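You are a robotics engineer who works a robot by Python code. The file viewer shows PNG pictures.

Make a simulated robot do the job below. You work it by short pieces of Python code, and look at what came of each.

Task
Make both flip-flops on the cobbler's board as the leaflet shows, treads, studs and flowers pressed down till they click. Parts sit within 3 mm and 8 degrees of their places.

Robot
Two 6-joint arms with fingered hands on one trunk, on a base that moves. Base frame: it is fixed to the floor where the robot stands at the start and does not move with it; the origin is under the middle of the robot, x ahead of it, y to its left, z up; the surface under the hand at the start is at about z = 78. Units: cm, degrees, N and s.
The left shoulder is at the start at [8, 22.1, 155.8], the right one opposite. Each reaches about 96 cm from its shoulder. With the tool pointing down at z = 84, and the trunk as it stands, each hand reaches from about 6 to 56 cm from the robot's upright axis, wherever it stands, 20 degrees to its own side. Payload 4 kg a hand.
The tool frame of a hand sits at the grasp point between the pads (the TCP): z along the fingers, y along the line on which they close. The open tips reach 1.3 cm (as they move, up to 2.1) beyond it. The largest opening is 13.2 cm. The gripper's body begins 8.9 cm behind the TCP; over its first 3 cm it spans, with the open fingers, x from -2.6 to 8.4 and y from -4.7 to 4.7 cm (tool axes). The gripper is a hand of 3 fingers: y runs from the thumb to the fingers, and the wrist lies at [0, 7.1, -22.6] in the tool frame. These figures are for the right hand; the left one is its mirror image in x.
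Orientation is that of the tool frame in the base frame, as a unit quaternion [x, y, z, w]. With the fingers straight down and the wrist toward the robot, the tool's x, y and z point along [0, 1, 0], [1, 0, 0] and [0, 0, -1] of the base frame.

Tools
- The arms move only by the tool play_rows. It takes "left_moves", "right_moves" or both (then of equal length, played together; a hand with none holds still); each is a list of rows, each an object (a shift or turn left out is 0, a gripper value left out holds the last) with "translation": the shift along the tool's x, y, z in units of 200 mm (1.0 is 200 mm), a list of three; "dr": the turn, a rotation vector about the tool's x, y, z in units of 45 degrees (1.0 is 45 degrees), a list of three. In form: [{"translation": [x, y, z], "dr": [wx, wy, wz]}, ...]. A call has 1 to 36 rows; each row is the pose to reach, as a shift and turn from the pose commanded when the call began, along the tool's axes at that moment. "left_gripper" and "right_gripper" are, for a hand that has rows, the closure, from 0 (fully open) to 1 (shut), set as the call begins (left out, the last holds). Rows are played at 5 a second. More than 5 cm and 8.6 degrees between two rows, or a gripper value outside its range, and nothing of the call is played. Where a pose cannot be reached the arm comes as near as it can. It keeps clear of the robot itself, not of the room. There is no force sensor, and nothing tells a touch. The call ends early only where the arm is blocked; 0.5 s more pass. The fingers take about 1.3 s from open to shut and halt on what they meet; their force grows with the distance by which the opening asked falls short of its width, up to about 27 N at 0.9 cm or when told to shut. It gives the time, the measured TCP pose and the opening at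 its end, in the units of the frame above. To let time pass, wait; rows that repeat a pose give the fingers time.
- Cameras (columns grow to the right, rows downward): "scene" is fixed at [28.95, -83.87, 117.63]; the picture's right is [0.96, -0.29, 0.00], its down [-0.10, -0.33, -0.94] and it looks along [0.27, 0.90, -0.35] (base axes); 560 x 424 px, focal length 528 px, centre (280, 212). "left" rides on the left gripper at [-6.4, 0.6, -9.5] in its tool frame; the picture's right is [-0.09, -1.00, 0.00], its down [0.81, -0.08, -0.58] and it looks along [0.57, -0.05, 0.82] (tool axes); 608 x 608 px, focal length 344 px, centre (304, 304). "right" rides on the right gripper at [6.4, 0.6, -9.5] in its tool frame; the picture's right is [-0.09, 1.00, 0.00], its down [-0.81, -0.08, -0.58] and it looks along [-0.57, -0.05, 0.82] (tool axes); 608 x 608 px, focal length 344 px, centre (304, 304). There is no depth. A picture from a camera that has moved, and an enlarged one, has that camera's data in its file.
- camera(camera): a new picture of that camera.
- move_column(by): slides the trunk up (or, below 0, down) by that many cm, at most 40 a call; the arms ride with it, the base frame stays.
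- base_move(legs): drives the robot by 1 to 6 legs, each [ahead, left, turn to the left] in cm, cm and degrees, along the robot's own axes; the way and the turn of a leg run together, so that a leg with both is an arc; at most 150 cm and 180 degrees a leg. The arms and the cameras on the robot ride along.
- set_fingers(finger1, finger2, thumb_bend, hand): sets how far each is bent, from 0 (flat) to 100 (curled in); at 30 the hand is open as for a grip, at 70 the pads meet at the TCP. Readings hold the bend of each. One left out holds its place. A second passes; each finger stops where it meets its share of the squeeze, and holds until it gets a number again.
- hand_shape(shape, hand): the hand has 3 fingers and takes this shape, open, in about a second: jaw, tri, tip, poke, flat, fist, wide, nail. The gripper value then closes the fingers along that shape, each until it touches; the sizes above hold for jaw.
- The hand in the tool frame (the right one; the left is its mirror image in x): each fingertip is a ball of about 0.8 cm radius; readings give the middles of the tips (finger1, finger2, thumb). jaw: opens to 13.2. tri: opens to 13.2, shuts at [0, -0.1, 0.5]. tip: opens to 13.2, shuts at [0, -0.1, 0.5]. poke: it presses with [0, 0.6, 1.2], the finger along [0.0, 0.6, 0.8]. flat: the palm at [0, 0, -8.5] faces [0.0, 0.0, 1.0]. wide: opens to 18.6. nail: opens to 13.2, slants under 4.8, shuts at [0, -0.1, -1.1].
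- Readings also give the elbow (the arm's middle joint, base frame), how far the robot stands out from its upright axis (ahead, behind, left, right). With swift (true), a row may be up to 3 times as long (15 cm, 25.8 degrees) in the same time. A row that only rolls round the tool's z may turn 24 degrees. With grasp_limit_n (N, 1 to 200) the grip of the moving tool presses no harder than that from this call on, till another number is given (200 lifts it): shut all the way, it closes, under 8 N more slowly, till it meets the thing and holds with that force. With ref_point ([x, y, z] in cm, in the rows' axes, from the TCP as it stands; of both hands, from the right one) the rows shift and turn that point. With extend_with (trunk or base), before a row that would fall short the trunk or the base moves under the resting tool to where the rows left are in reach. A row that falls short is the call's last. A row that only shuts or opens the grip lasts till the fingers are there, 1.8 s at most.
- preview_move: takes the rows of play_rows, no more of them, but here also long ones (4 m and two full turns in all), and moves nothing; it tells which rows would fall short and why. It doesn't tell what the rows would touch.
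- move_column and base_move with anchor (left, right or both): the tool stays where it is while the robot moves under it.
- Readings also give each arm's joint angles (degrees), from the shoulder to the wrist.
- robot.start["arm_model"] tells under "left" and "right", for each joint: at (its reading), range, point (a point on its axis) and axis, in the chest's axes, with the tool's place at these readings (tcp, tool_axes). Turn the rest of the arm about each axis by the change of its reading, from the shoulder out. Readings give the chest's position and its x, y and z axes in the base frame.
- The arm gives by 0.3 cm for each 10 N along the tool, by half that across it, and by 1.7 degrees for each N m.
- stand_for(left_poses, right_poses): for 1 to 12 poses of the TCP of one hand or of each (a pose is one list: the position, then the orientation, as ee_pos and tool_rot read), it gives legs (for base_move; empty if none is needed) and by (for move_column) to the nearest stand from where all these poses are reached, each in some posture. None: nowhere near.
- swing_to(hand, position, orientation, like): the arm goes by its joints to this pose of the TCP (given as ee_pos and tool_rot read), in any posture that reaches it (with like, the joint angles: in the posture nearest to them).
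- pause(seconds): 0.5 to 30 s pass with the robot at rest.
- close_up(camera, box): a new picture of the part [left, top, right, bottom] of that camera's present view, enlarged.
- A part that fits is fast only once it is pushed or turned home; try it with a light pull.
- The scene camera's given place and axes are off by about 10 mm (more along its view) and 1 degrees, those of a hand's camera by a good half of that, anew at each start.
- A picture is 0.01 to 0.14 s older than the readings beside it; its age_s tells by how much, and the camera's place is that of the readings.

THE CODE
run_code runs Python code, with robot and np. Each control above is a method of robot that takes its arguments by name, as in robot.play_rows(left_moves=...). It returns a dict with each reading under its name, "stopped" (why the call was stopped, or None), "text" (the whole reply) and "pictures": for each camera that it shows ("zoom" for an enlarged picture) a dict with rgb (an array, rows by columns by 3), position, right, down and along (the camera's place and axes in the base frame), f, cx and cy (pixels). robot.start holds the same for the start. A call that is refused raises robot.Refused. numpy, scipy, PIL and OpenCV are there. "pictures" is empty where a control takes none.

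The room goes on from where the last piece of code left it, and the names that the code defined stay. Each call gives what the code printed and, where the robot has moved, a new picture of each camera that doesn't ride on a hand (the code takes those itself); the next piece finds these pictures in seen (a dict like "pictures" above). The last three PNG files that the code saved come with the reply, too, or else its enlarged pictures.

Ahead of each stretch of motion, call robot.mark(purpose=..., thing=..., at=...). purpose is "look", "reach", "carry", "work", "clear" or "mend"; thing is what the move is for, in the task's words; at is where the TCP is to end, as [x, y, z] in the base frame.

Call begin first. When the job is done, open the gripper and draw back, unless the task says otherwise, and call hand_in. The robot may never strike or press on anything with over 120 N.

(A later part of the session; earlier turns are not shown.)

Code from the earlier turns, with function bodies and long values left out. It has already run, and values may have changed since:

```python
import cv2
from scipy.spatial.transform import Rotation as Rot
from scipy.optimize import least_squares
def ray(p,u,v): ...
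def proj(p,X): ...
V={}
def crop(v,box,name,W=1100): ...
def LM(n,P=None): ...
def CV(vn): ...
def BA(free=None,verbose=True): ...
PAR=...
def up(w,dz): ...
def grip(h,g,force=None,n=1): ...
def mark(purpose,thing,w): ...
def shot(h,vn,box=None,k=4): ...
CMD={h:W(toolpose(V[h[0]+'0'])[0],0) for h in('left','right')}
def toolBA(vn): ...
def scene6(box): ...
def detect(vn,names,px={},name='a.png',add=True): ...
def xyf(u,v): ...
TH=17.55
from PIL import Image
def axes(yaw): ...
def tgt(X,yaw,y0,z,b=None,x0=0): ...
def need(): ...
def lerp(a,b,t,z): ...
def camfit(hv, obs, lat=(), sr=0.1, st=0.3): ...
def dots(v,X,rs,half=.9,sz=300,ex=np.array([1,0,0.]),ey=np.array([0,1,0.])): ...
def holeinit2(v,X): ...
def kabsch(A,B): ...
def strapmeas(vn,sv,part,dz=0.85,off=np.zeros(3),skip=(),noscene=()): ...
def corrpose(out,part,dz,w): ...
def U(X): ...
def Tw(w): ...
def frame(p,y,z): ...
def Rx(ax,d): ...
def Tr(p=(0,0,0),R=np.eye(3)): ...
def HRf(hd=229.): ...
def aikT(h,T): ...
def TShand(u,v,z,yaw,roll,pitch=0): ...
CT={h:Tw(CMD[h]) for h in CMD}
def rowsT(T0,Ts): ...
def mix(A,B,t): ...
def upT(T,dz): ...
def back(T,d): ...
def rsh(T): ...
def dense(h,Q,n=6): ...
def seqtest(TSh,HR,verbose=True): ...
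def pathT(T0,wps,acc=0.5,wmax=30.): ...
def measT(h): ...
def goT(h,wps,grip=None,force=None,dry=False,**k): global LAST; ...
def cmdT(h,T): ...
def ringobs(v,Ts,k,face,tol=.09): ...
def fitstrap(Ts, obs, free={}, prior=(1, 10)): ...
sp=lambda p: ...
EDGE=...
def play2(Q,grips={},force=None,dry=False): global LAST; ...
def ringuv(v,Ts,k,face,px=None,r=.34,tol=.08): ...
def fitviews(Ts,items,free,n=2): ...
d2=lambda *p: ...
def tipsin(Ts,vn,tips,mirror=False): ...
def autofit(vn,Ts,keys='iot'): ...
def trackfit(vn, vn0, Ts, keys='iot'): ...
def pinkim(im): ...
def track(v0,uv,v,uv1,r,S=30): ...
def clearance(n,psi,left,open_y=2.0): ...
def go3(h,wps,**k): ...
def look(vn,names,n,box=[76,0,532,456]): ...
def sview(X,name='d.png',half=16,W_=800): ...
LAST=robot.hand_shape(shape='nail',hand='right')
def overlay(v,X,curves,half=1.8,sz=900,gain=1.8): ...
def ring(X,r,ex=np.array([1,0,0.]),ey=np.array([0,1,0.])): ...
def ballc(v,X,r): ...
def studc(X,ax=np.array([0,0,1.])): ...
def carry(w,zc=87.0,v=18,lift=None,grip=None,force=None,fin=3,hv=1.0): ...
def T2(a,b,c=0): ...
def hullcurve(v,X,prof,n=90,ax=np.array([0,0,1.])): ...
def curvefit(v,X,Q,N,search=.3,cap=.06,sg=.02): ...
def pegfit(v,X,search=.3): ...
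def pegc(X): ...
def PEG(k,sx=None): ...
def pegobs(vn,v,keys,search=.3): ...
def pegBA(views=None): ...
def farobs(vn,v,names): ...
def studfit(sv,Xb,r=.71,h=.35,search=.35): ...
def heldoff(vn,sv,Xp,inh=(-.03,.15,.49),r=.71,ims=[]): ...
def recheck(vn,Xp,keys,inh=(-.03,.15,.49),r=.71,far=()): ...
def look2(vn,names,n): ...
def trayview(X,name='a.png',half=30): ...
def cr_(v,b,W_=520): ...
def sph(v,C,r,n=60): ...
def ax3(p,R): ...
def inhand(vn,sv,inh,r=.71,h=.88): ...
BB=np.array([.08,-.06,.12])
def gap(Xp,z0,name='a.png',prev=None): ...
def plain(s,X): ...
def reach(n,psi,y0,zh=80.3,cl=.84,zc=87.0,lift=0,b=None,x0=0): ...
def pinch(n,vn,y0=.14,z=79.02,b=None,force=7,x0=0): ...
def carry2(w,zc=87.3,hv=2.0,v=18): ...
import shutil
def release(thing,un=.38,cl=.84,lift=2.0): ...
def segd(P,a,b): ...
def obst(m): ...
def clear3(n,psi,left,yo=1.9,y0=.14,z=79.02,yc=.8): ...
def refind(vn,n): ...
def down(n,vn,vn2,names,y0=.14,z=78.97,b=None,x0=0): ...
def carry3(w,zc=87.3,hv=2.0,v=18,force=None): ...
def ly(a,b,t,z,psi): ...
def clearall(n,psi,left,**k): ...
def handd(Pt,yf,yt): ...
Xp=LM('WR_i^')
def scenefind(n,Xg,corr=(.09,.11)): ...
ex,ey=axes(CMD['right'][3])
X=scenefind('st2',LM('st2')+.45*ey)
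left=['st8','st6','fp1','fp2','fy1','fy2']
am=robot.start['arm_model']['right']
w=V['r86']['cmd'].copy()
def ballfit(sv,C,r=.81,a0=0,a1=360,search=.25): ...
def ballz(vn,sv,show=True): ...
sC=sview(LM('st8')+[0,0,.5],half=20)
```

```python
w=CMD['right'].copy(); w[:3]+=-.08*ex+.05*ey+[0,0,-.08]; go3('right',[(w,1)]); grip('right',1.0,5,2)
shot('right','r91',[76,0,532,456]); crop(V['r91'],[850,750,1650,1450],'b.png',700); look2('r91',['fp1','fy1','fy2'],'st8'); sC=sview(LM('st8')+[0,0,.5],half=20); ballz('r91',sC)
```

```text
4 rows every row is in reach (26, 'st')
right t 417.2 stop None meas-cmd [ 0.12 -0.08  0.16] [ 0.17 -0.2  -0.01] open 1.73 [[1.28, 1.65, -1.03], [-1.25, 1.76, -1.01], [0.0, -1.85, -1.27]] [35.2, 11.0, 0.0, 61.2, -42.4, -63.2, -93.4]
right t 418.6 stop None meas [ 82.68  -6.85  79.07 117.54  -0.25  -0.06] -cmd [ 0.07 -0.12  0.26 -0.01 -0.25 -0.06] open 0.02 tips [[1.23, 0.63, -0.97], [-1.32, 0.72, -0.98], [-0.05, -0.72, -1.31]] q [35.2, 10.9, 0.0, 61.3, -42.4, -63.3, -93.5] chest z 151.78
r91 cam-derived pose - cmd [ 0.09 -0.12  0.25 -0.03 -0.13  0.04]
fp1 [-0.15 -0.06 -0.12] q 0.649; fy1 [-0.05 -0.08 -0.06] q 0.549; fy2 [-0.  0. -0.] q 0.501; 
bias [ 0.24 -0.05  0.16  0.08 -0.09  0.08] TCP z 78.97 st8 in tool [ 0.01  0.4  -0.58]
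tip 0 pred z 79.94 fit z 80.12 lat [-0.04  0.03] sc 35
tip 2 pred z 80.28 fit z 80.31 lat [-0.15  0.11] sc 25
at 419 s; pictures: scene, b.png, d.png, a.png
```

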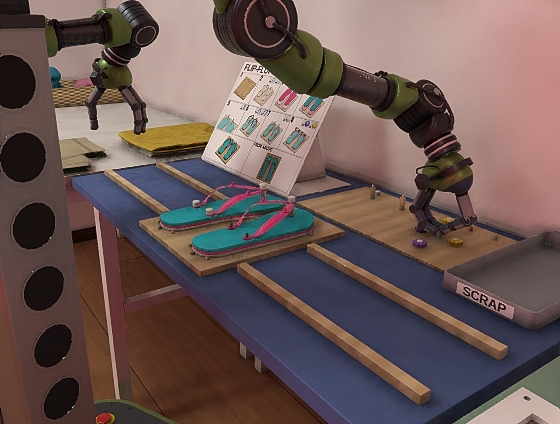

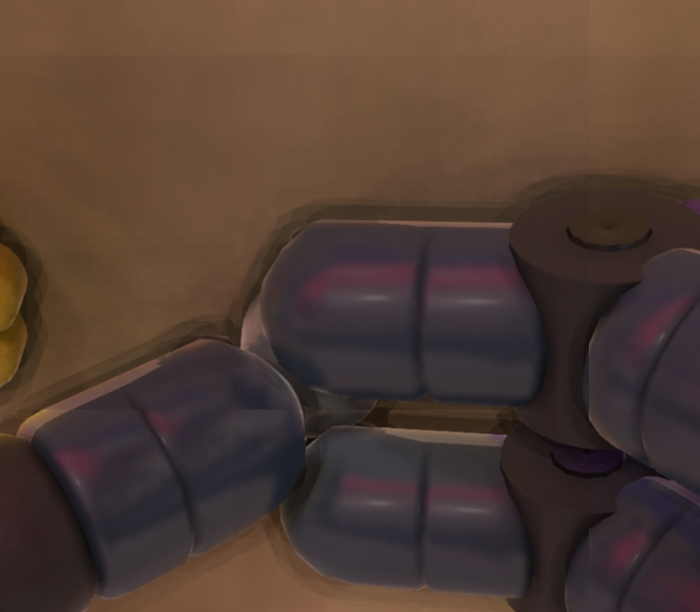

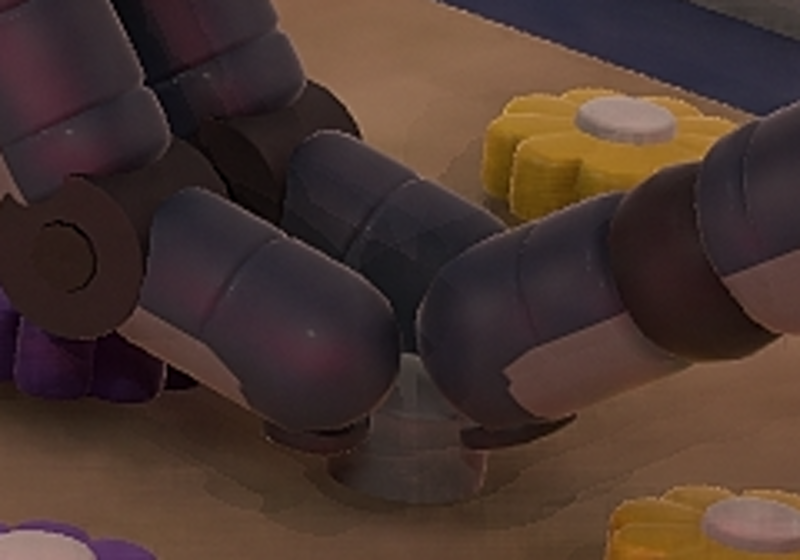

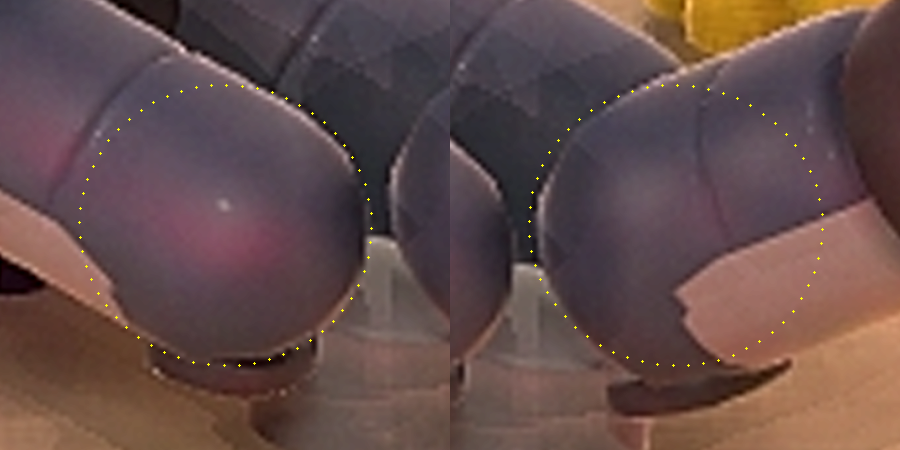

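```python
mark('carry','stud',tgt(Xp,TH+122,.2,Xp[2]-.1,b=BB))
w=CMD['right'].copy(); go3('right',[(up(w,.35),.9),(up(w,1.6),3)])
shot('right','r92',[76,0,532,456]); detect('r92',['fp1','fy1','fy2']); BA(free=['e_r92'],verbose=False); p,R=toolBA('r92'); sB=sview(p,half=16); inhand('r92',sB,(0,.25,.4))
```

```text
7 rows every row is in reach (26, 'st')
right t 420.4 stop None meas-cmd [ 0.09 -0.14  0.09] [ 0.05 -0.22 -0.01] open 0.02 [[1.23, 0.63, -0.97], [-1.28, 0.63, -1.0], [0.03, -0.72, -1.2]] [35.2, 9.6, 0.0, 65.8, -41.4, -65.6, -95.8]
r92 cam-derived pose - cmd [ 0.22 -0.09  0.21 -0.02 -0.31  0.11]
fp1 [ 0.03 -0.02  0.02] q 0.712; fy1 [ 0.07 -0.03  0.04] q 0.541; fy2 [0.12 0.   0.08] q 0.501;
at 420 s; pictures: scene, d.png, a.png
```

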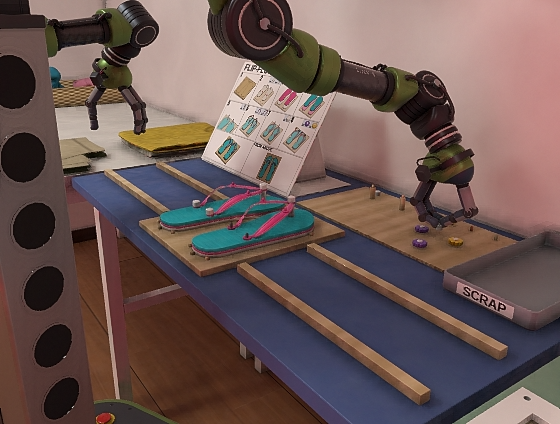

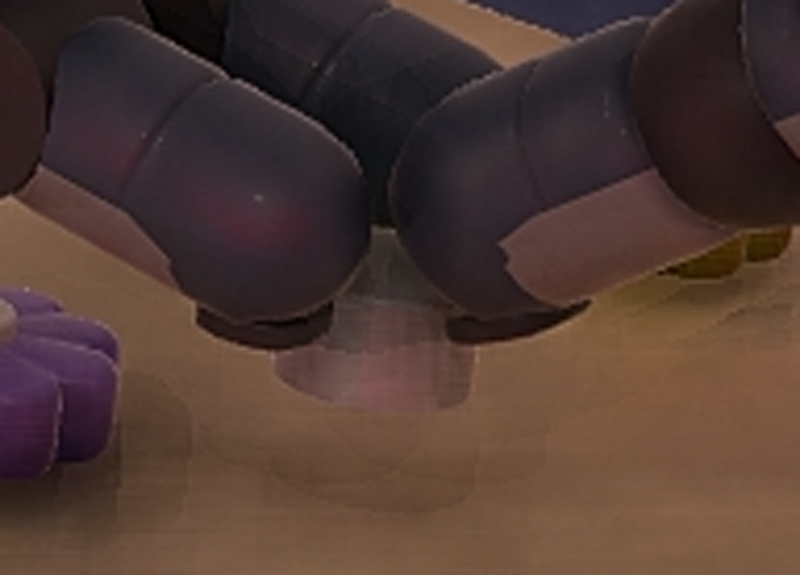

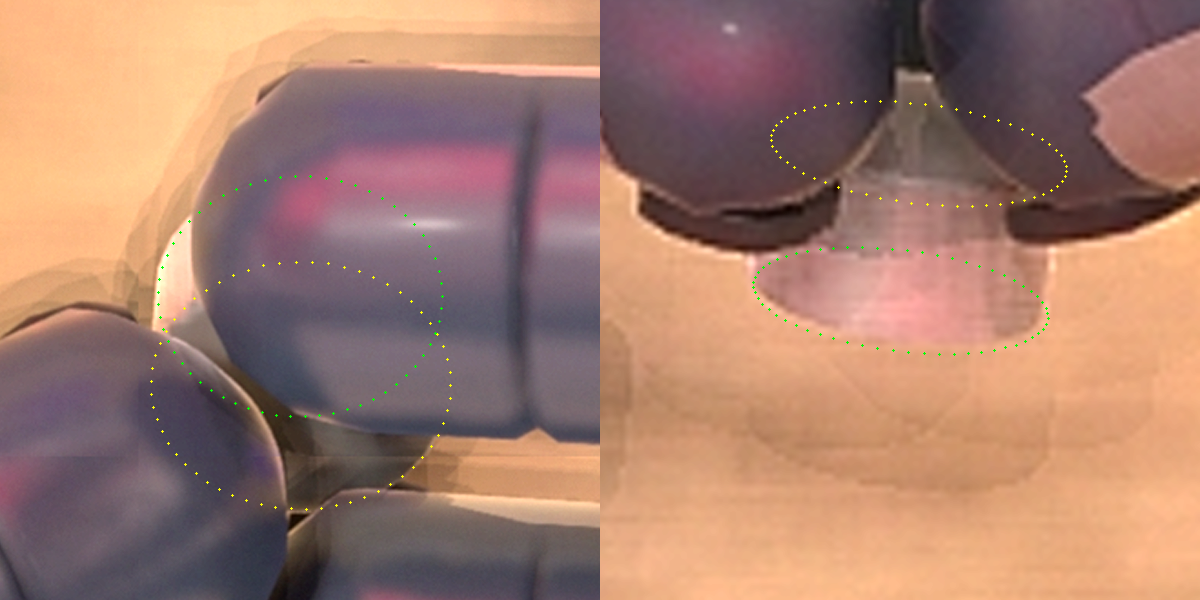

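```python
inh=(0,.26,.42); wt=tgt(Xp,TH+120,inh[1],Xp[2]+.27+inh[2],b=np.array([.1,-.1,.07]),x0=inh[0])
carry3(wt,v=20)
shot('right','r93'); s=sview(Xp+[0,0,.5],half=20); crop(V['r93'],[0,0,2432,2432],'b.png',900)
```

```text
19 rows right hand would fall short: row 8 (row 8: the arm would meet the robot's body; short by 1.1 cm and 1.0 degrees; another posture of the arm reaches the last pose; with extend_with the robot looks for a place from which t (-1, 'el')
Traceback (most recent call last):
  File "code268", line 2, in <module>
    carry3(wt,v=20)
    ~~~~~~^^^^^^^^^
  File "code251", line 4, in carry3
    return go3('right',wps,wmax=40,force=force)
  File "code178", line 2, in go3
    def go3(h,wps,**k): return goT(h,[(Tw(w),s) for w,s in wps],**k)
                               ~~~^^^^^^^^^^^^^^^^^^^^^^^^^^^^^^^^^^
  File "code156", line 18, in goT
    if 'every row' not in t: raise RuntimeError('reach')
                             ^^^^^^^^^^^^^^^^^^^^^^^^^^^
RuntimeError: reach
at 420 s; pictures: scene
```

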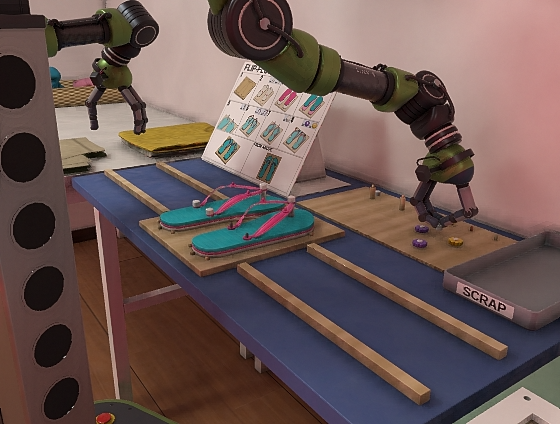

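```python
def bowpath(w,w0=None,zc=87.0,hv=2.0,v=20,thr=7,out=True):
    w0=CMD['right'].copy() if w0 is None else w0
    for bow in (0,2,4,6,8,10,12):
        def P(t,z,ty):
            q=lerp(w0,w,t,z); q[1]+=bow*np.sin(np.pi*t); q[3]=w0[3]+(w[3]-w0[3])*ty; return q
        late=(w[3]>w0[3])
        f=(lambda t:t**2) if late else (lambda t:1-(1-t)**2)
        if out: wps=[(P(.15,84.0,f(.15)),v*.7),(P(.4,zc,f(.4)),v),(P(.65,zc,f(.65)),v),(P(.9,max(zc,w[2]+hv),f(.9)),v),(up(w,hv),8),(w,3)]
        else: wps=[(P(.02,max(86.0,w0[2]+.8),f(.02)),10),(P(.15,zc+.3,f(.15)),v),(P(.38,zc+.2,f(.38)),v),(P(.62,zc,f(.62)),v),(P(.9,84.0,f(.9)),16),(up(w,1.3),9),(w,4)]
        Ts=pathT(CT['right'],[(Tw(a),b) for a,b in wps],wmax=40); m=min(aikT('right',T)[:2] for T in Ts)
        if m[0]>=thr: print('bow',bow,m); return wps
    raise RuntimeError(m)
wps=bowpath(wt); go3('right',wps,wmax=40)
shot('right','r93'); s=sview(Xp+[0,0,.5],half=20); crop(V['r93'],[0,0,2432,2432],'b.png',900)
```

```text
bow 4 (7, 'el')
19 rows every row is in reach (7, 'el')
right t 425.0 stop None meas-cmd [ 0.03 -0.16  0.19] [-0.06 -0.15 -0.16] open 0.02 [[1.23, 0.63, -0.97], [-1.28, 0.63, -1.0], [-0.02, -0.69, -1.23]] [-33.6, -35.1, 0.0, 108.2, -34.5, -94.1, -57.2]
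r93 cam-derived pose - cmd [ 0.02 -0.07  0.21 -0.12 -0.16  0.09]
at 425 s; pictures: scene, d.png, b.png
```

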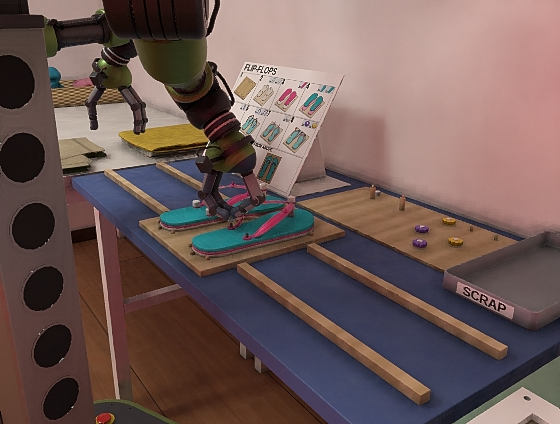

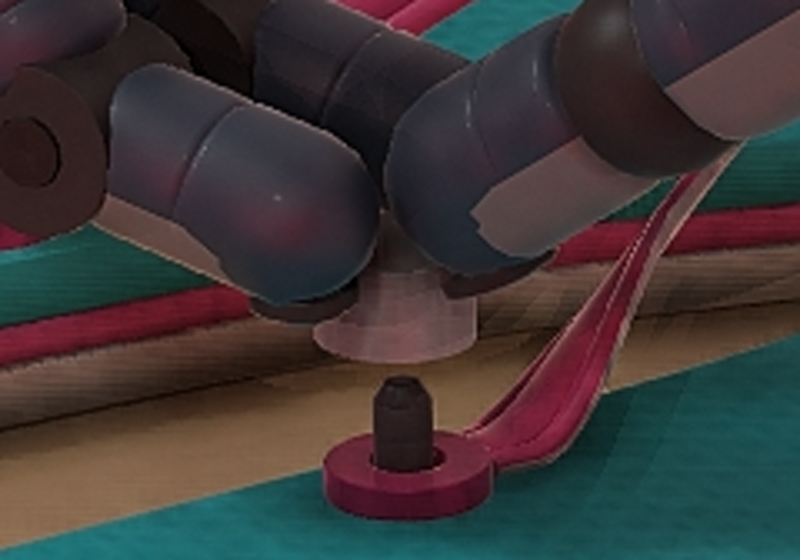

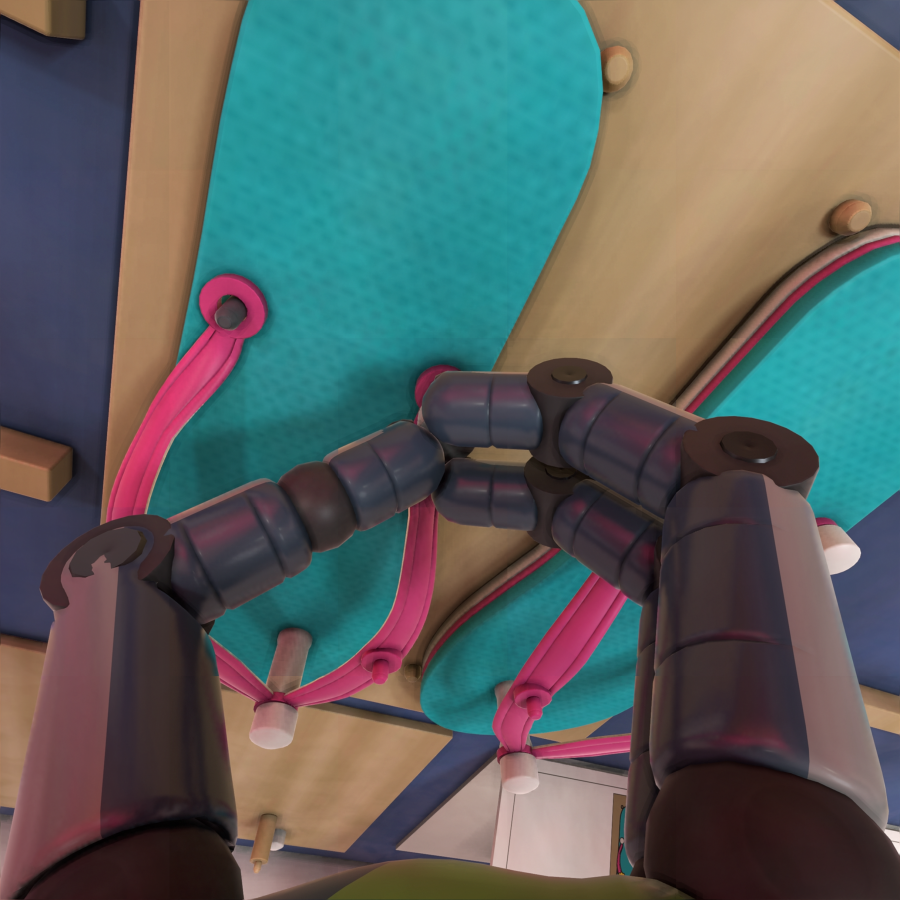

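```python
hv=CV('r93'); ims=pegobs('r93',hv,['Ri','Li']); farobs('r93',hv,['WR_o^']); pegBA()
off,b=heldoff('r93',s,Xp,(0,.25,.38),.71,ims); shutil.copy('a.png','b.png'); inhand('r93',s,(0,.25,.38))
```

```text
Ri q 0.94 [-0.02  0.01 -0.02]; Li q 0.95 [-0.04  0.01 -0.02]; WR_o^ [-0.03  0.05  0.01]; SX [ 0.02 -0.08 -0.01  0.3   0.06 -0.02 -0.02 -0.54] bad []

bias [ 0.04 -0.1   0.24] | hand est - pin [-0.05 -0.01  0.48] | scene q 0.97 combined - pin [-0.03 -0.03  0.43] in tool [-0.    0.22  0.43]
at 425 s; pictures: b.png, a.png
```

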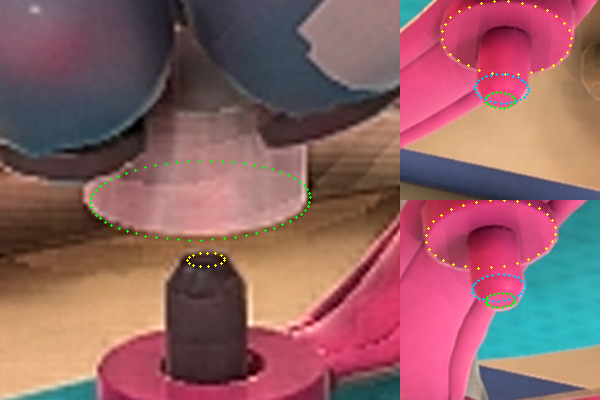

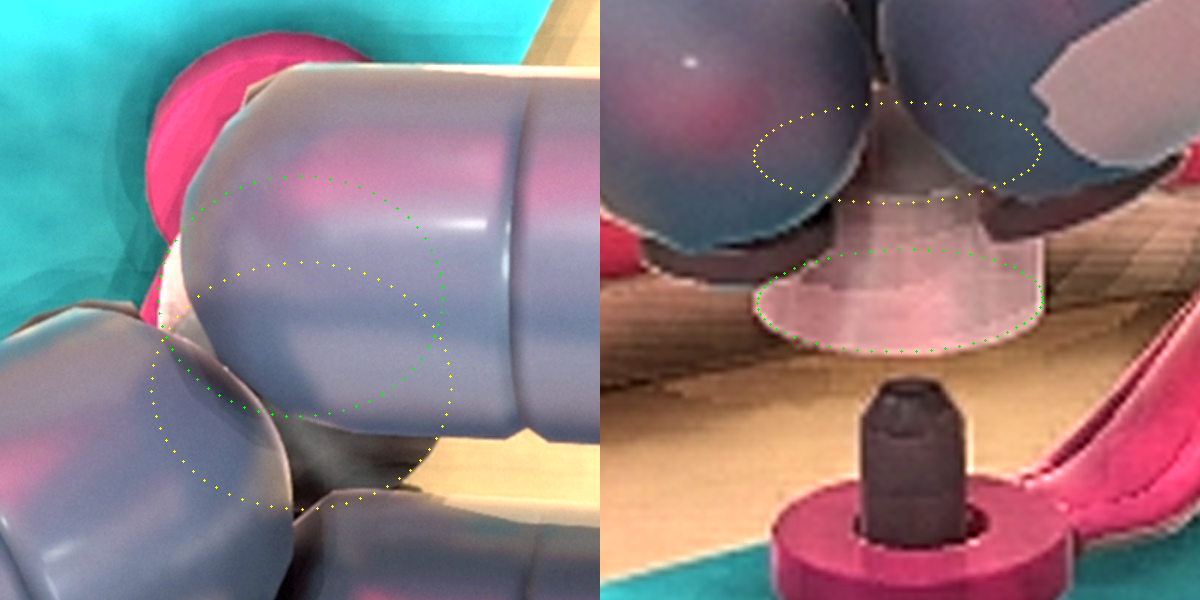

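```python
w=CMD['right'].copy(); w[:3]+=[.03,0,0]
go3('right',[(up(w,-.2),1.2),(up(w,-.78),1.2)]); G=[gap(Xp,-.43)]; Image.fromarray(G[0][1]).save('a.png')
```

```text
6 rows every row is in reach (22, 'q6')
right t 426.4 stop None meas-cmd [ 0.03 -0.21  0.11] [-0.06 -0.15 -0.16] open 0.02 [[1.23, 0.63, -0.97], [-1.28, 0.63, -1.0], [-0.02, -0.69, -1.23]] [-33.6, -34.5, 0.0, 106.3, -34.5, -93.1, -56.5]
at 426 s; pictures: scene, d.png, a.png
```

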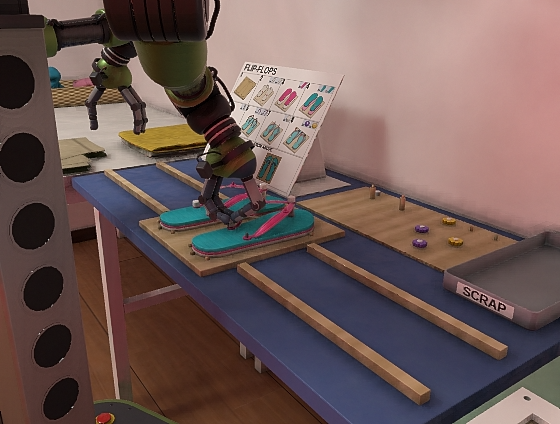

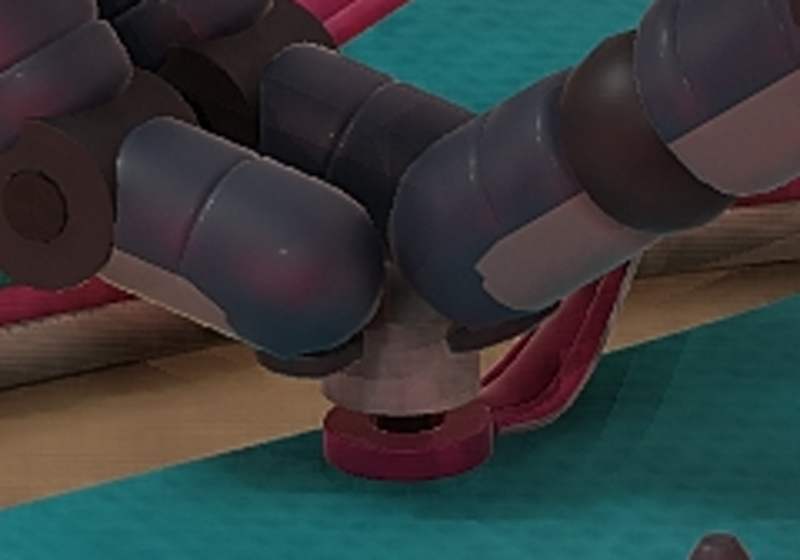

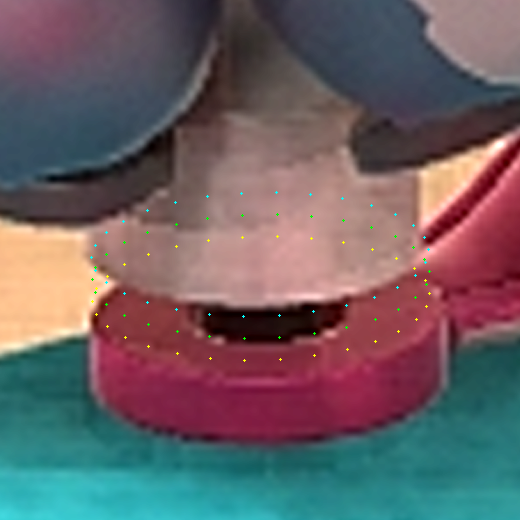

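```python
w=up(CMD['right'],-.92); mark('work','stud',w); go3('right',[(w,1.2)]); G.append(gap(Xp,-.6)); Image.fromarray(np.hstack([g[1] for g in G])).save('a.png')
```

```text
7 rows every row is in reach (23, 'q6')
right t 427.9 stop None meas-cmd [0.01 0.01 0.7 ] [-0.01 -0.26 -0.16] open 0.02 [[1.22, 0.57, -1.1], [-1.18, 0.57, -1.18], [-0.02, -0.69, -1.23]] [-33.3, -34.3, 0.0, 105.5, -34.6, -92.4, -56.3]
at 428 s; pictures: scene, d.png, a.png
```

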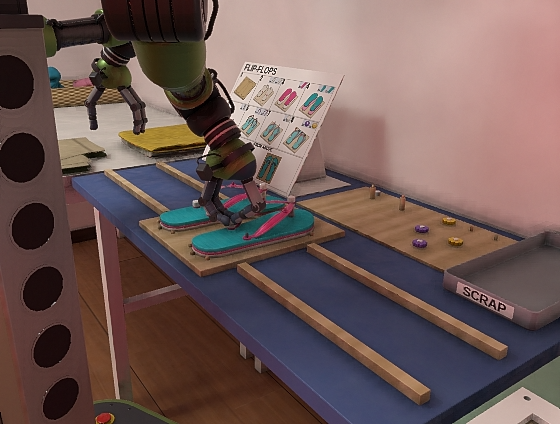

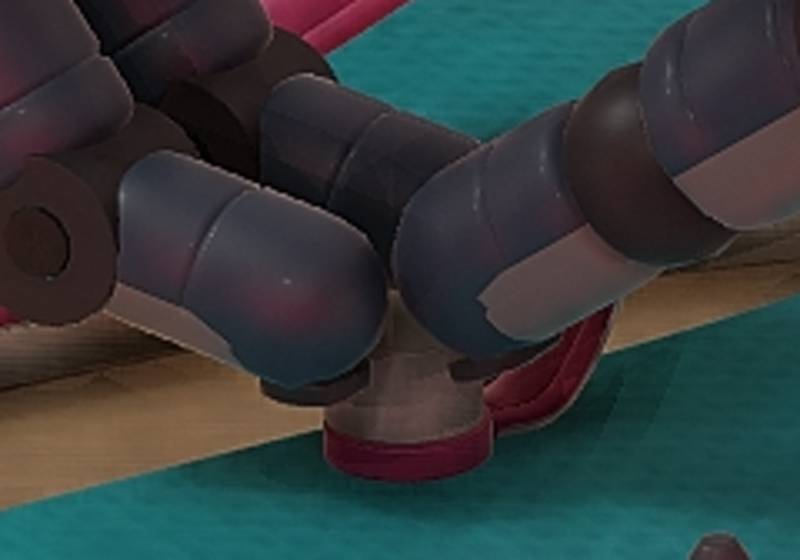

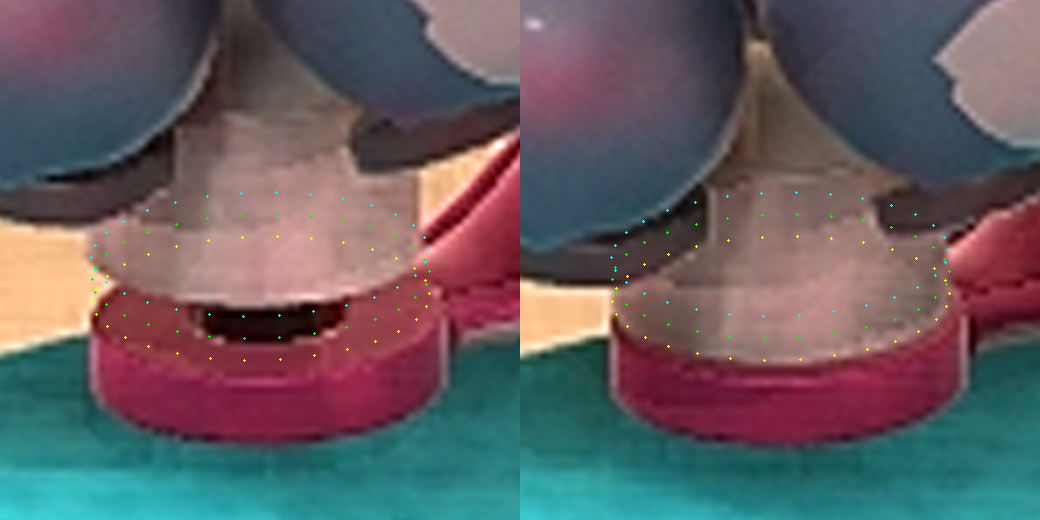

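```python
release('stud',un=.55,cl=.85,lift=2.2); G.append(gap(Xp,-.55)); Image.fromarray(np.hstack([g[1] for g in G[1:]])).save('a.png')
left=['st6','fp1','fp2','fy1','fy2']
for ps in range(95,150,5):
    T=Tw(tgt(LM('st6'),TH+ps,.14,78.9)); a=aikT('right',T); wr=T[:3,3]+T[:3,:3]@[0,7.1,-22.6]
    print(ps,clear3('st6',ps,left,yo=1.75,z=78.9,yc=.6),a,'wrist uv',U(wr).round(1))
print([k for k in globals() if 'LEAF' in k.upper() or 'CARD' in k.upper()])
```

```text
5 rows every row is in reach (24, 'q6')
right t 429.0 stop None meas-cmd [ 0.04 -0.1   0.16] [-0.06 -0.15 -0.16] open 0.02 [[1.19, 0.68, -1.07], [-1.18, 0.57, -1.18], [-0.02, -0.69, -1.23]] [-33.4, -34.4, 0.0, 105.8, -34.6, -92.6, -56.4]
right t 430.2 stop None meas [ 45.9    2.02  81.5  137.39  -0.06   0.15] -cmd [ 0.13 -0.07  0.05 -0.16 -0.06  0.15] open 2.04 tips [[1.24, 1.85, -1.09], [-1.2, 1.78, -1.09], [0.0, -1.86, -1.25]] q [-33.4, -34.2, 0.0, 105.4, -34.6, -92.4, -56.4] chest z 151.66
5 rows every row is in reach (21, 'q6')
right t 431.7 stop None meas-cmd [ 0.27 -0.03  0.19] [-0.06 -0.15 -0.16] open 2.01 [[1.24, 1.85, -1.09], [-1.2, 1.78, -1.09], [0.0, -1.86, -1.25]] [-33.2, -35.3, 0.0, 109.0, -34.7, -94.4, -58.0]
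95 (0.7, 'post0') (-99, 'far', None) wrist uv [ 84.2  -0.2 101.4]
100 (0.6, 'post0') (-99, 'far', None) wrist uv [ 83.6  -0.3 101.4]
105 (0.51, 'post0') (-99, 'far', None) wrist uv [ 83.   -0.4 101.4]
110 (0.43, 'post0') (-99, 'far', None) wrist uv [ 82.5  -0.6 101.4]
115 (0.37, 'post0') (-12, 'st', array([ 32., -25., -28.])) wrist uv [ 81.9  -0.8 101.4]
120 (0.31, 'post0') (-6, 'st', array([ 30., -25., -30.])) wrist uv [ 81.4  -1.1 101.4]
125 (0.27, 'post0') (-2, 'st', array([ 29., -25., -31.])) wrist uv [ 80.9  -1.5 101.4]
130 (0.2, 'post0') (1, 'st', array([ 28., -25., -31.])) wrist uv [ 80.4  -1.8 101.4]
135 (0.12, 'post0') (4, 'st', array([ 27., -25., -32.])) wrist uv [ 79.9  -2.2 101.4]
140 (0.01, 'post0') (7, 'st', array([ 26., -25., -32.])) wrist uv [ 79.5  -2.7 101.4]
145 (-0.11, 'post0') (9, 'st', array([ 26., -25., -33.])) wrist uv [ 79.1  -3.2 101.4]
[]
at 432 s; pictures: scene, d.png, a.png
```

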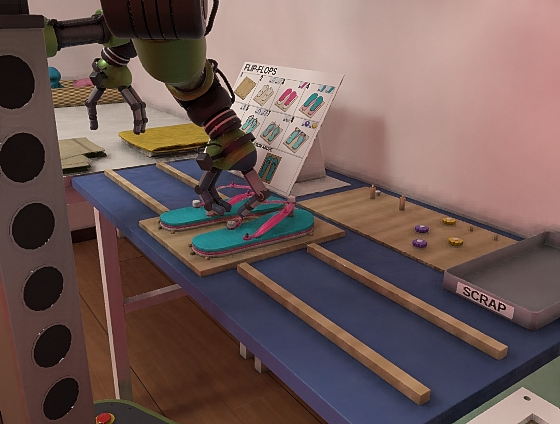

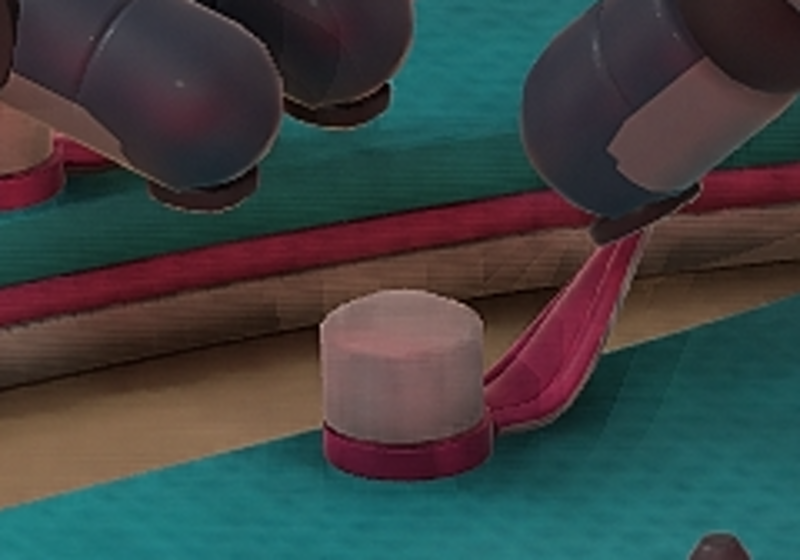

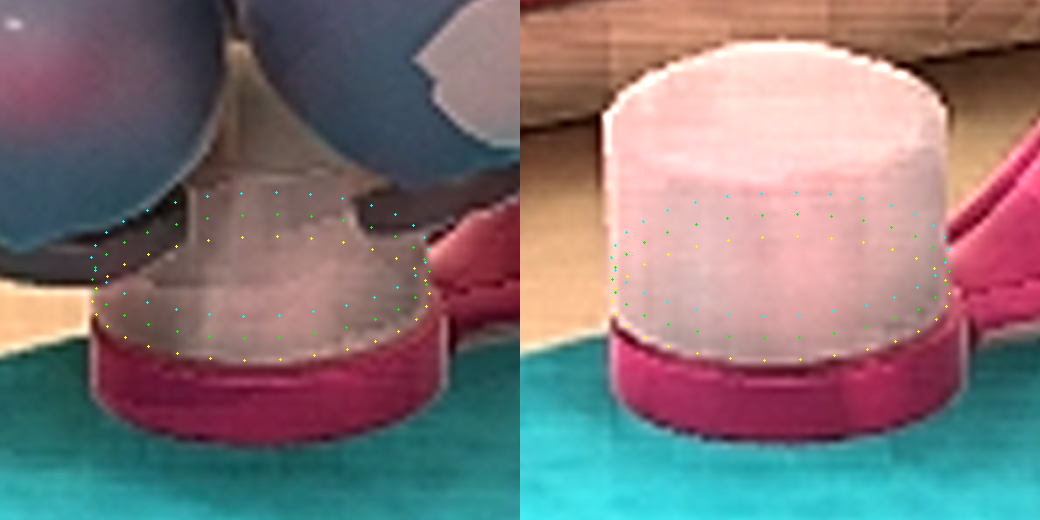

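```python
r=robot.close_up(camera='scene',box=[130,0,410,212]); Image.fromarray(np.clip(cv2.resize(r['pictures']['zoom']['rgb'],None,fx=2,fy=2,interpolation=cv2.INTER_CUBIC)*1.6,0,255).astype(np.uint8)).save('a.png')
r=robot.close_up(camera='scene',box=[345,170,425,230]); Image.fromarray(np.clip(cv2.resize(r['pictures']['zoom']['rgb'],None,fx=1.6,fy=1.6,interpolation=cv2.INTER_CUBIC)*1.4,0,255).astype(np.uint8)).save('b.png')
print(am); print(LAST['text'][:1800]); print(EDGE)
```

```text
{'at': [0.0, 38.71, 0.0, 37.43, 0.0, -115.99, 0.0], 'range': [[-107.0, 107.0], [-66.0, 124.0], [0.0, 0.0], [2.0, 147.0], [-164.0, 164.0], [-115.0, 115.0], [-172.0, 172.0]], 'point': [[7.38, -22.09, 10.4], [7.42, -22.09, 0.04], [14.48, -22.09, -8.71], [33.93, -22.09, -26.75], [43.67, -22.09, -33.02], [66.27, -22.09, -38.5], [61.8, -22.09, -43.89]], 'axis': [[0.0038, 0.0001, -1.0], [0.0, -1.0, -0.0001], [0.0, 0.0, 0.0], [0.0, -1.0, -0.0001], [0.9718, 0.0, -0.2359], [0.0, -1.0, 0.0], [-0.6379, 0.0, -0.7701]], 'slides': [False, False, False, False, False, False, False], 'tcp': [59.34, -22.09, -61.11], 'tool_axes': [[0.0, 1.0, 0.0], [1.0, 0.0, 0.0063], [0.0063, 0.0, -1.0]]}
time: 431.7
left_ee_pos: [27.83, 44.25, 92.05]
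left_tool_rot: [0.877, 0.48, 0.0, 0.0]
left_opening: 9.89
left_shape: jaw
left_bend: [40.0, 40.0, 40.0]
left_fingertips: [[-1.17, 5.82, 0.51], [1.12, 5.82, 0.62], [-0.03, -5.93, 0.45]]
left_joint angles: [-14.8, -12.8, 0.0, 109.6, -37.8, -114.0, -70.8]
left_elbow: [3.41, 24.24, 114.29]
right_ee_pos: [46.04, 2.06, 83.29]
right_tool_rot: [-0.402, 0.916, -0.001, 0.001]
right_opening: 2.01
right_shape: nail
right_bend: [70.0, 70.0, 48.0]
right_fingertips: [[1.24, 1.85, -1.09], [-1.2, 1.78, -1.09], [0.0, -1.86, -1.25]]
right_joint angles: [-33.2, -35.3, 0.0, 109.0, -34.7, -94.4, -58.0]
right_elbow: [32.82, -24.28, 119.02]
right joints allow a turn about the tool's z of: [60.0, -70.0]
trunk travel left (down, up): [-77.1, 6.9]
robot x, y, heading: [16.3, 4.94, 42.6]
stands out: [41.8, 29.0, 30.8, 39.7]
chest position: [16.53, 4.85, 151.66]
chest axes: [[0.7376, 0.6753, -0.0005], [-0.6753, 0.7376, 0.0002], [0.0005, 0.0002, 1.0]]
[[ -3.     4.    -0.1 ]
 [ -5.     5.44   0.  ]
 [ -7.     6.06  -0.3 ]
 [ -9.     6.    -1.4 ]
 [-11.     5.6   -2.4 ]
 [-13.4    4.7   -2.9 ]
 [-12.7    5.45  -2.9 ]
 [ -3.    -2.4   -0.1 ]
 [ -6.    -2.9    0.  ]
 [ -9.    -2.2   -1.4 ]
 [  0.75   0.     0.  ]
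 [ -5.07  -2.2    0.95]
 [ -4.68   4.34   0.95]]
at 432 s; pictures: a.png, b.png
```

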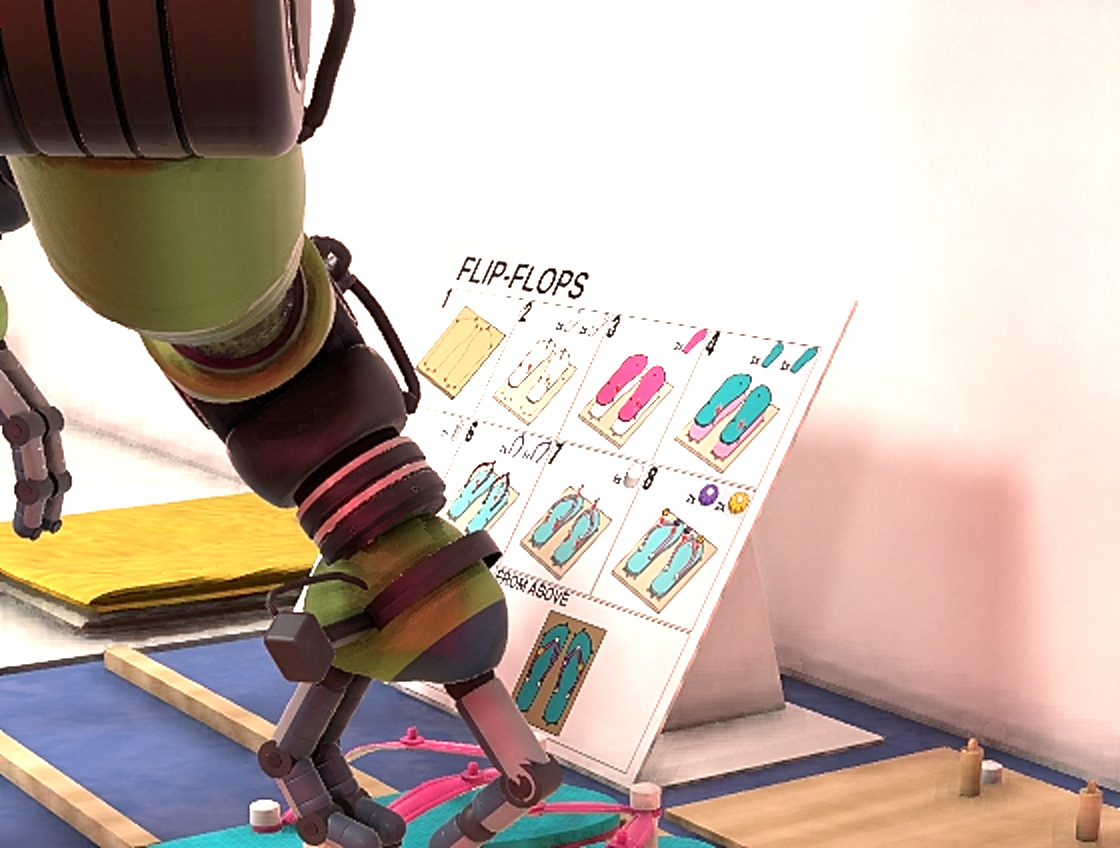

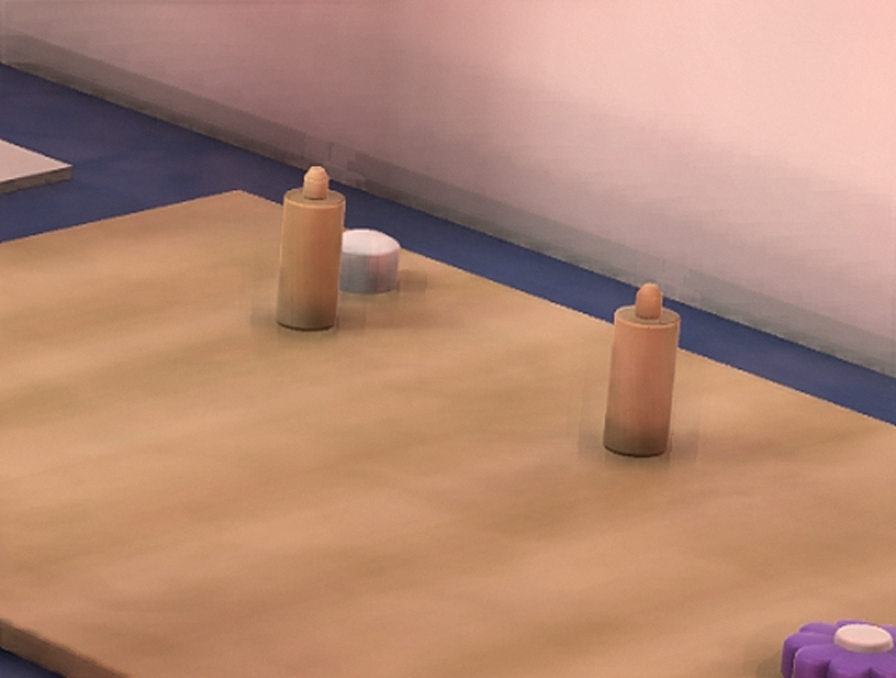

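```python
def fkarm(h,q,cp,ca):
    m=robot.start['arm_model'][h]; P=np.array(m['point'],float); A=np.array(m['axis'],float); tcp=np.array(m['tcp'],float); TA=np.array(m['tool_axes'],float)
    P=P.copy(); A=A.copy()
    for i in range(7):
        if np.linalg.norm(A[i])<.5: continue
        Rr=Rot.from_rotvec(A[i]/np.linalg.norm(A[i])*np.radians(q[i]-m['at'][i])).as_matrix()
        P[i+1:]=(P[i+1:]-P[i])@Rr.T+P[i]; A[i+1:]=A[i+1:]@Rr.T; tcp=(tcp-P[i])@Rr.T+P[i]; TA=TA@Rr.T
    ca=np.array(ca); return P@ca+cp,A@ca,tcp@ca+cp,TA@ca
rr=robot.pause(seconds=.5) if False else LAST
def circ(c,a,r,n=48):
    a=a/np.linalg.norm(a); e=np.cross(a,[.1,.2,1.]); e/=np.linalg.norm(e); f=np.cross(a,e); t=np.linspace(0,2*np.pi,n,endpoint=False)[:,None]; return c+r*(np.cos(t)*e+np.sin(t)*f)
sF=scene6([100,0,330,170]); ims=[]
for h in ['left','right']:
    P,A,tcp,TA=fkarm(h,rr[h+'_joint angles'],np.array(rr['chest position']),rr['chest axes']); print(h,tcp.round(1),rr[h+'_ee_pos'],P[5].round(1),A[5].round(2))
    ims.append(overlay(sF,P[5],[(circ(P[5]+A[5]*L,A[5],4.2),c) for L,c in((4,(0,255,0)),(-4,(255,255,0)))]+[(np.array([P[5]+A[5]*t for t in np.arange(-6,6.1,1)]),(255,255,255))],12,800,2.2))
Image.fromarray(np.hstack(ims)).save('a.png')
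```

```text
left [27.6 44.  92.1] [27.83, 44.25, 92.05] [ 33.6  40.1 114.7] [ 0.43 -0.66 -0.61]
right [45.6  1.7 83.1] [46.04, 2.06, 83.29] [ 40.3   6.5 105.7] [ 0.83 -0.05  0.55]
at 432 s; pictures: a.png
```

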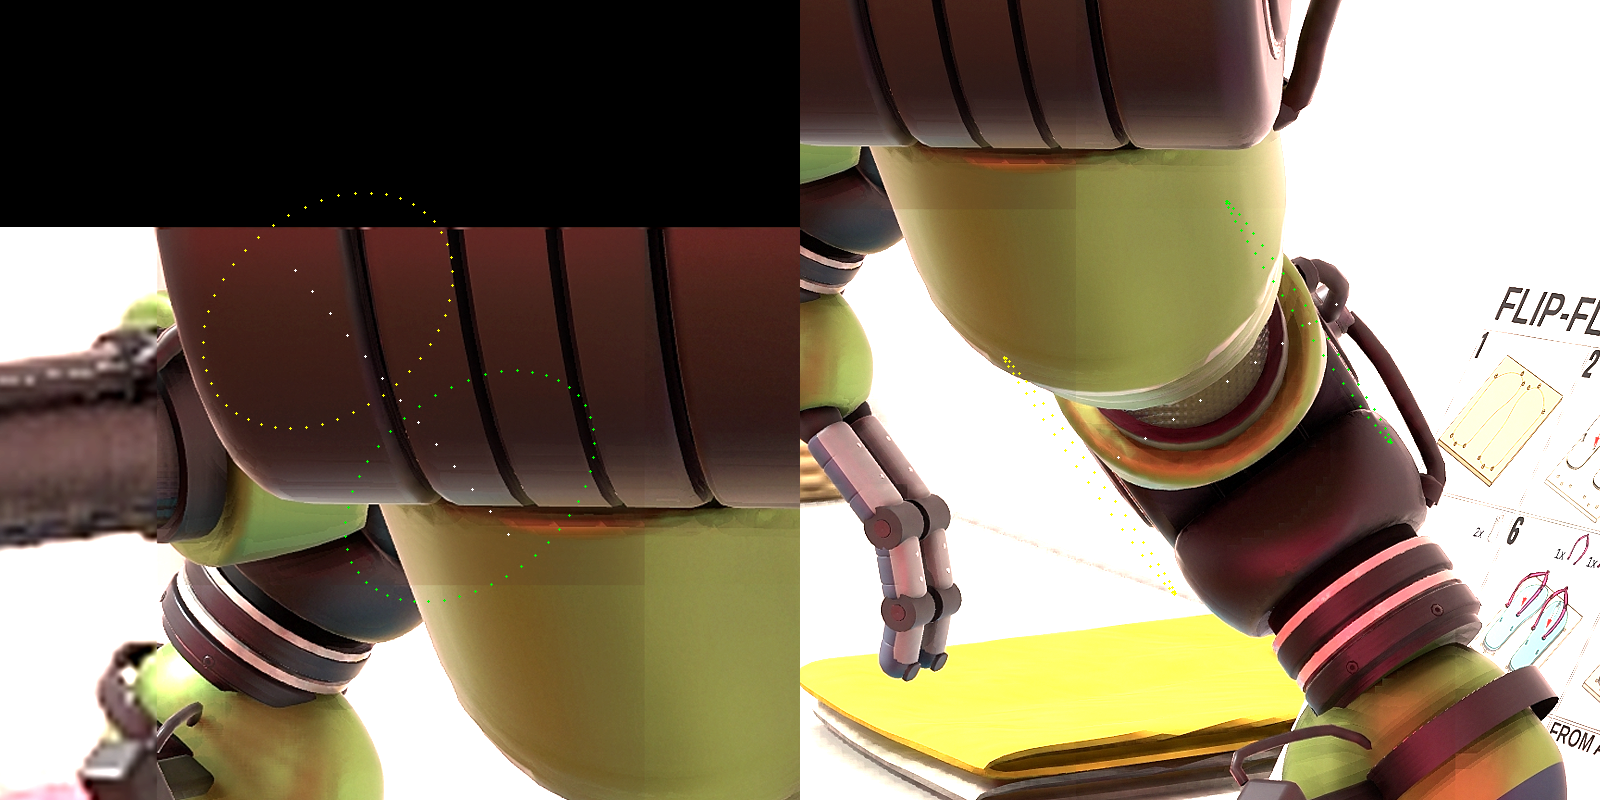

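```python
def ikn(h,T,q0,cp,ca):
    idx=[0,1,3,4,5,6]
    def f(x):
        q=np.zeros(7); q[idx]=x; P,A,tcp,TA=fkarm(h,q,cp,ca); return np.r_[tcp+OFF-T[:3,3],20*Rot.from_matrix(TA.T@T[:3,:3].T).as_rotvec()]
    s_=least_squares(f,np.array(q0)[idx]); q=np.zeros(7); q[idx]=s_.x; return q,np.abs(s_.fun).max()
OFF=np.array([.4,.35,.2]); cp0=np.array(rr['chest position']); ca0=np.array(rr['chest axes'])
LE=np.array([np.r_[np.array(xyf(67.2+15.3*t,2.75+.55*t+dv))[:2],78+26*t] for t in np.linspace(0,1,60) for dv in (0,1,2,4,6)])
def cyld(P,c,a,R,L):
    t=(P-c)@a; r=np.linalg.norm(P-c-t[:,None]*a,axis=1); q=np.c_[r-R,np.abs(t)-L]; return np.linalg.norm(np.maximum(q,0),axis=1)+np.minimum(q.max(1),0)
def leafd(T,cp,ca,q0=(20,20,0,50,-40,-60,-90)):
    q,e=ikn('right',T,q0,cp,ca); P,A,tcp,TA=fkarm('right',q,cp,ca); P=P+OFF
    d=[cyld(LE,P[5],A[5],4.4,3.9).min(),segd(LE,P[5]-A[4]*2,P[4]).min()-4.3,segd(LE,P[5]+A[6]*2,P[6]).min()-4.2]
    return np.round(d,1),q.round(0),round(e,2)
for dz in (0,-6,-12):
    for ps in (120,125,130,135):
        print(dz,ps,[leafd(Tw(tgt(LM('st6'),TH+ps,.14,z)),cp0+[0,0,dz],ca0) for z in (78.9,)], leafd(Tw(tgt(LM('st6'),TH+ps,.14,83)),cp0+[0,0,dz],ca0)[0])
```

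```text
0 120 [(array([-0.9,  0.9,  1.6]), array([  6.,  30.,   0.,  30., -46., -61., -78.]), np.float64(0.0))] [-0.6  1.9  1.4]
0 125 [(array([-0.7,  1.3,  1.7]), array([  7.,  28.,   0.,  34., -46., -58., -83.]), np.float64(0.0))] [-0.4  2.4  1.7]
0 130 [(array([-0.5,  1.8,  1.9]), array([  7.,  26.,   0.,  37., -46., -56., -88.]), np.float64(0.0))] [-0.1  2.9  2. ]
0 135 [(array([-0.1,  2.3,  2.2]), array([  7.,  25.,   0.,  39., -45., -53., -93.]), np.float64(0.0))] [0.5 3.5 2.4]
-6 120 [(array([-0.9,  0.9,  1.6]), array([  6.,  22.,   0.,  55., -41., -73., -90.]), np.float64(0.0))] [-0.1  1.8  1.4]
-6 125 [(array([-0.7,  1.3,  1.7]), array([  7.,  21.,   0.,  57., -41., -70., -95.]), np.float64(0.0))] [-0.   2.3  1.7]
-6 130 [(array([-0.5,  1.8,  1.9]), array([  7.,  20.,   0.,  59., -40., -67., -99.]), np.float64(0.0))] [0.2 2.9 2. ]
-6 135 [(array([-0.1,  2.3,  2.2]), array([   7.,   19.,    0.,   60.,  -39.,  -64., -104.]), np.float64(0.0))] [0.5 3.4 2.4]
-12 120 [(array([-0.9,  0.9,  1.6]), array([  6.,  19.,   0.,  69., -40., -82., -98.]), np.float64(0.0))] [0.2 1.7 1.4]
-12 125 [(array([-0.8,  1.3,  1.7]), array([   7.,   18.,    0.,   71.,  -39.,  -79., -103.]), np.float64(0.0))] [0.4 2.2 1.7]
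-12 130 [(array([-0.4,  1.8,  1.9]), array([   7.,   17.,    0.,   72.,  -38.,  -76., -107.]), np.float64(0.0))] [0.6 2.7 2. ]
-12 135 [(array([-0.1,  2.3,  2.2]), array([   7.,   16.,    0.,   74.,  -37.,  -73., -112.]), np.float64(0.0))] [0.9 3.3 2.4]
at 432 s; pictures: none, as the robot has not moved
```

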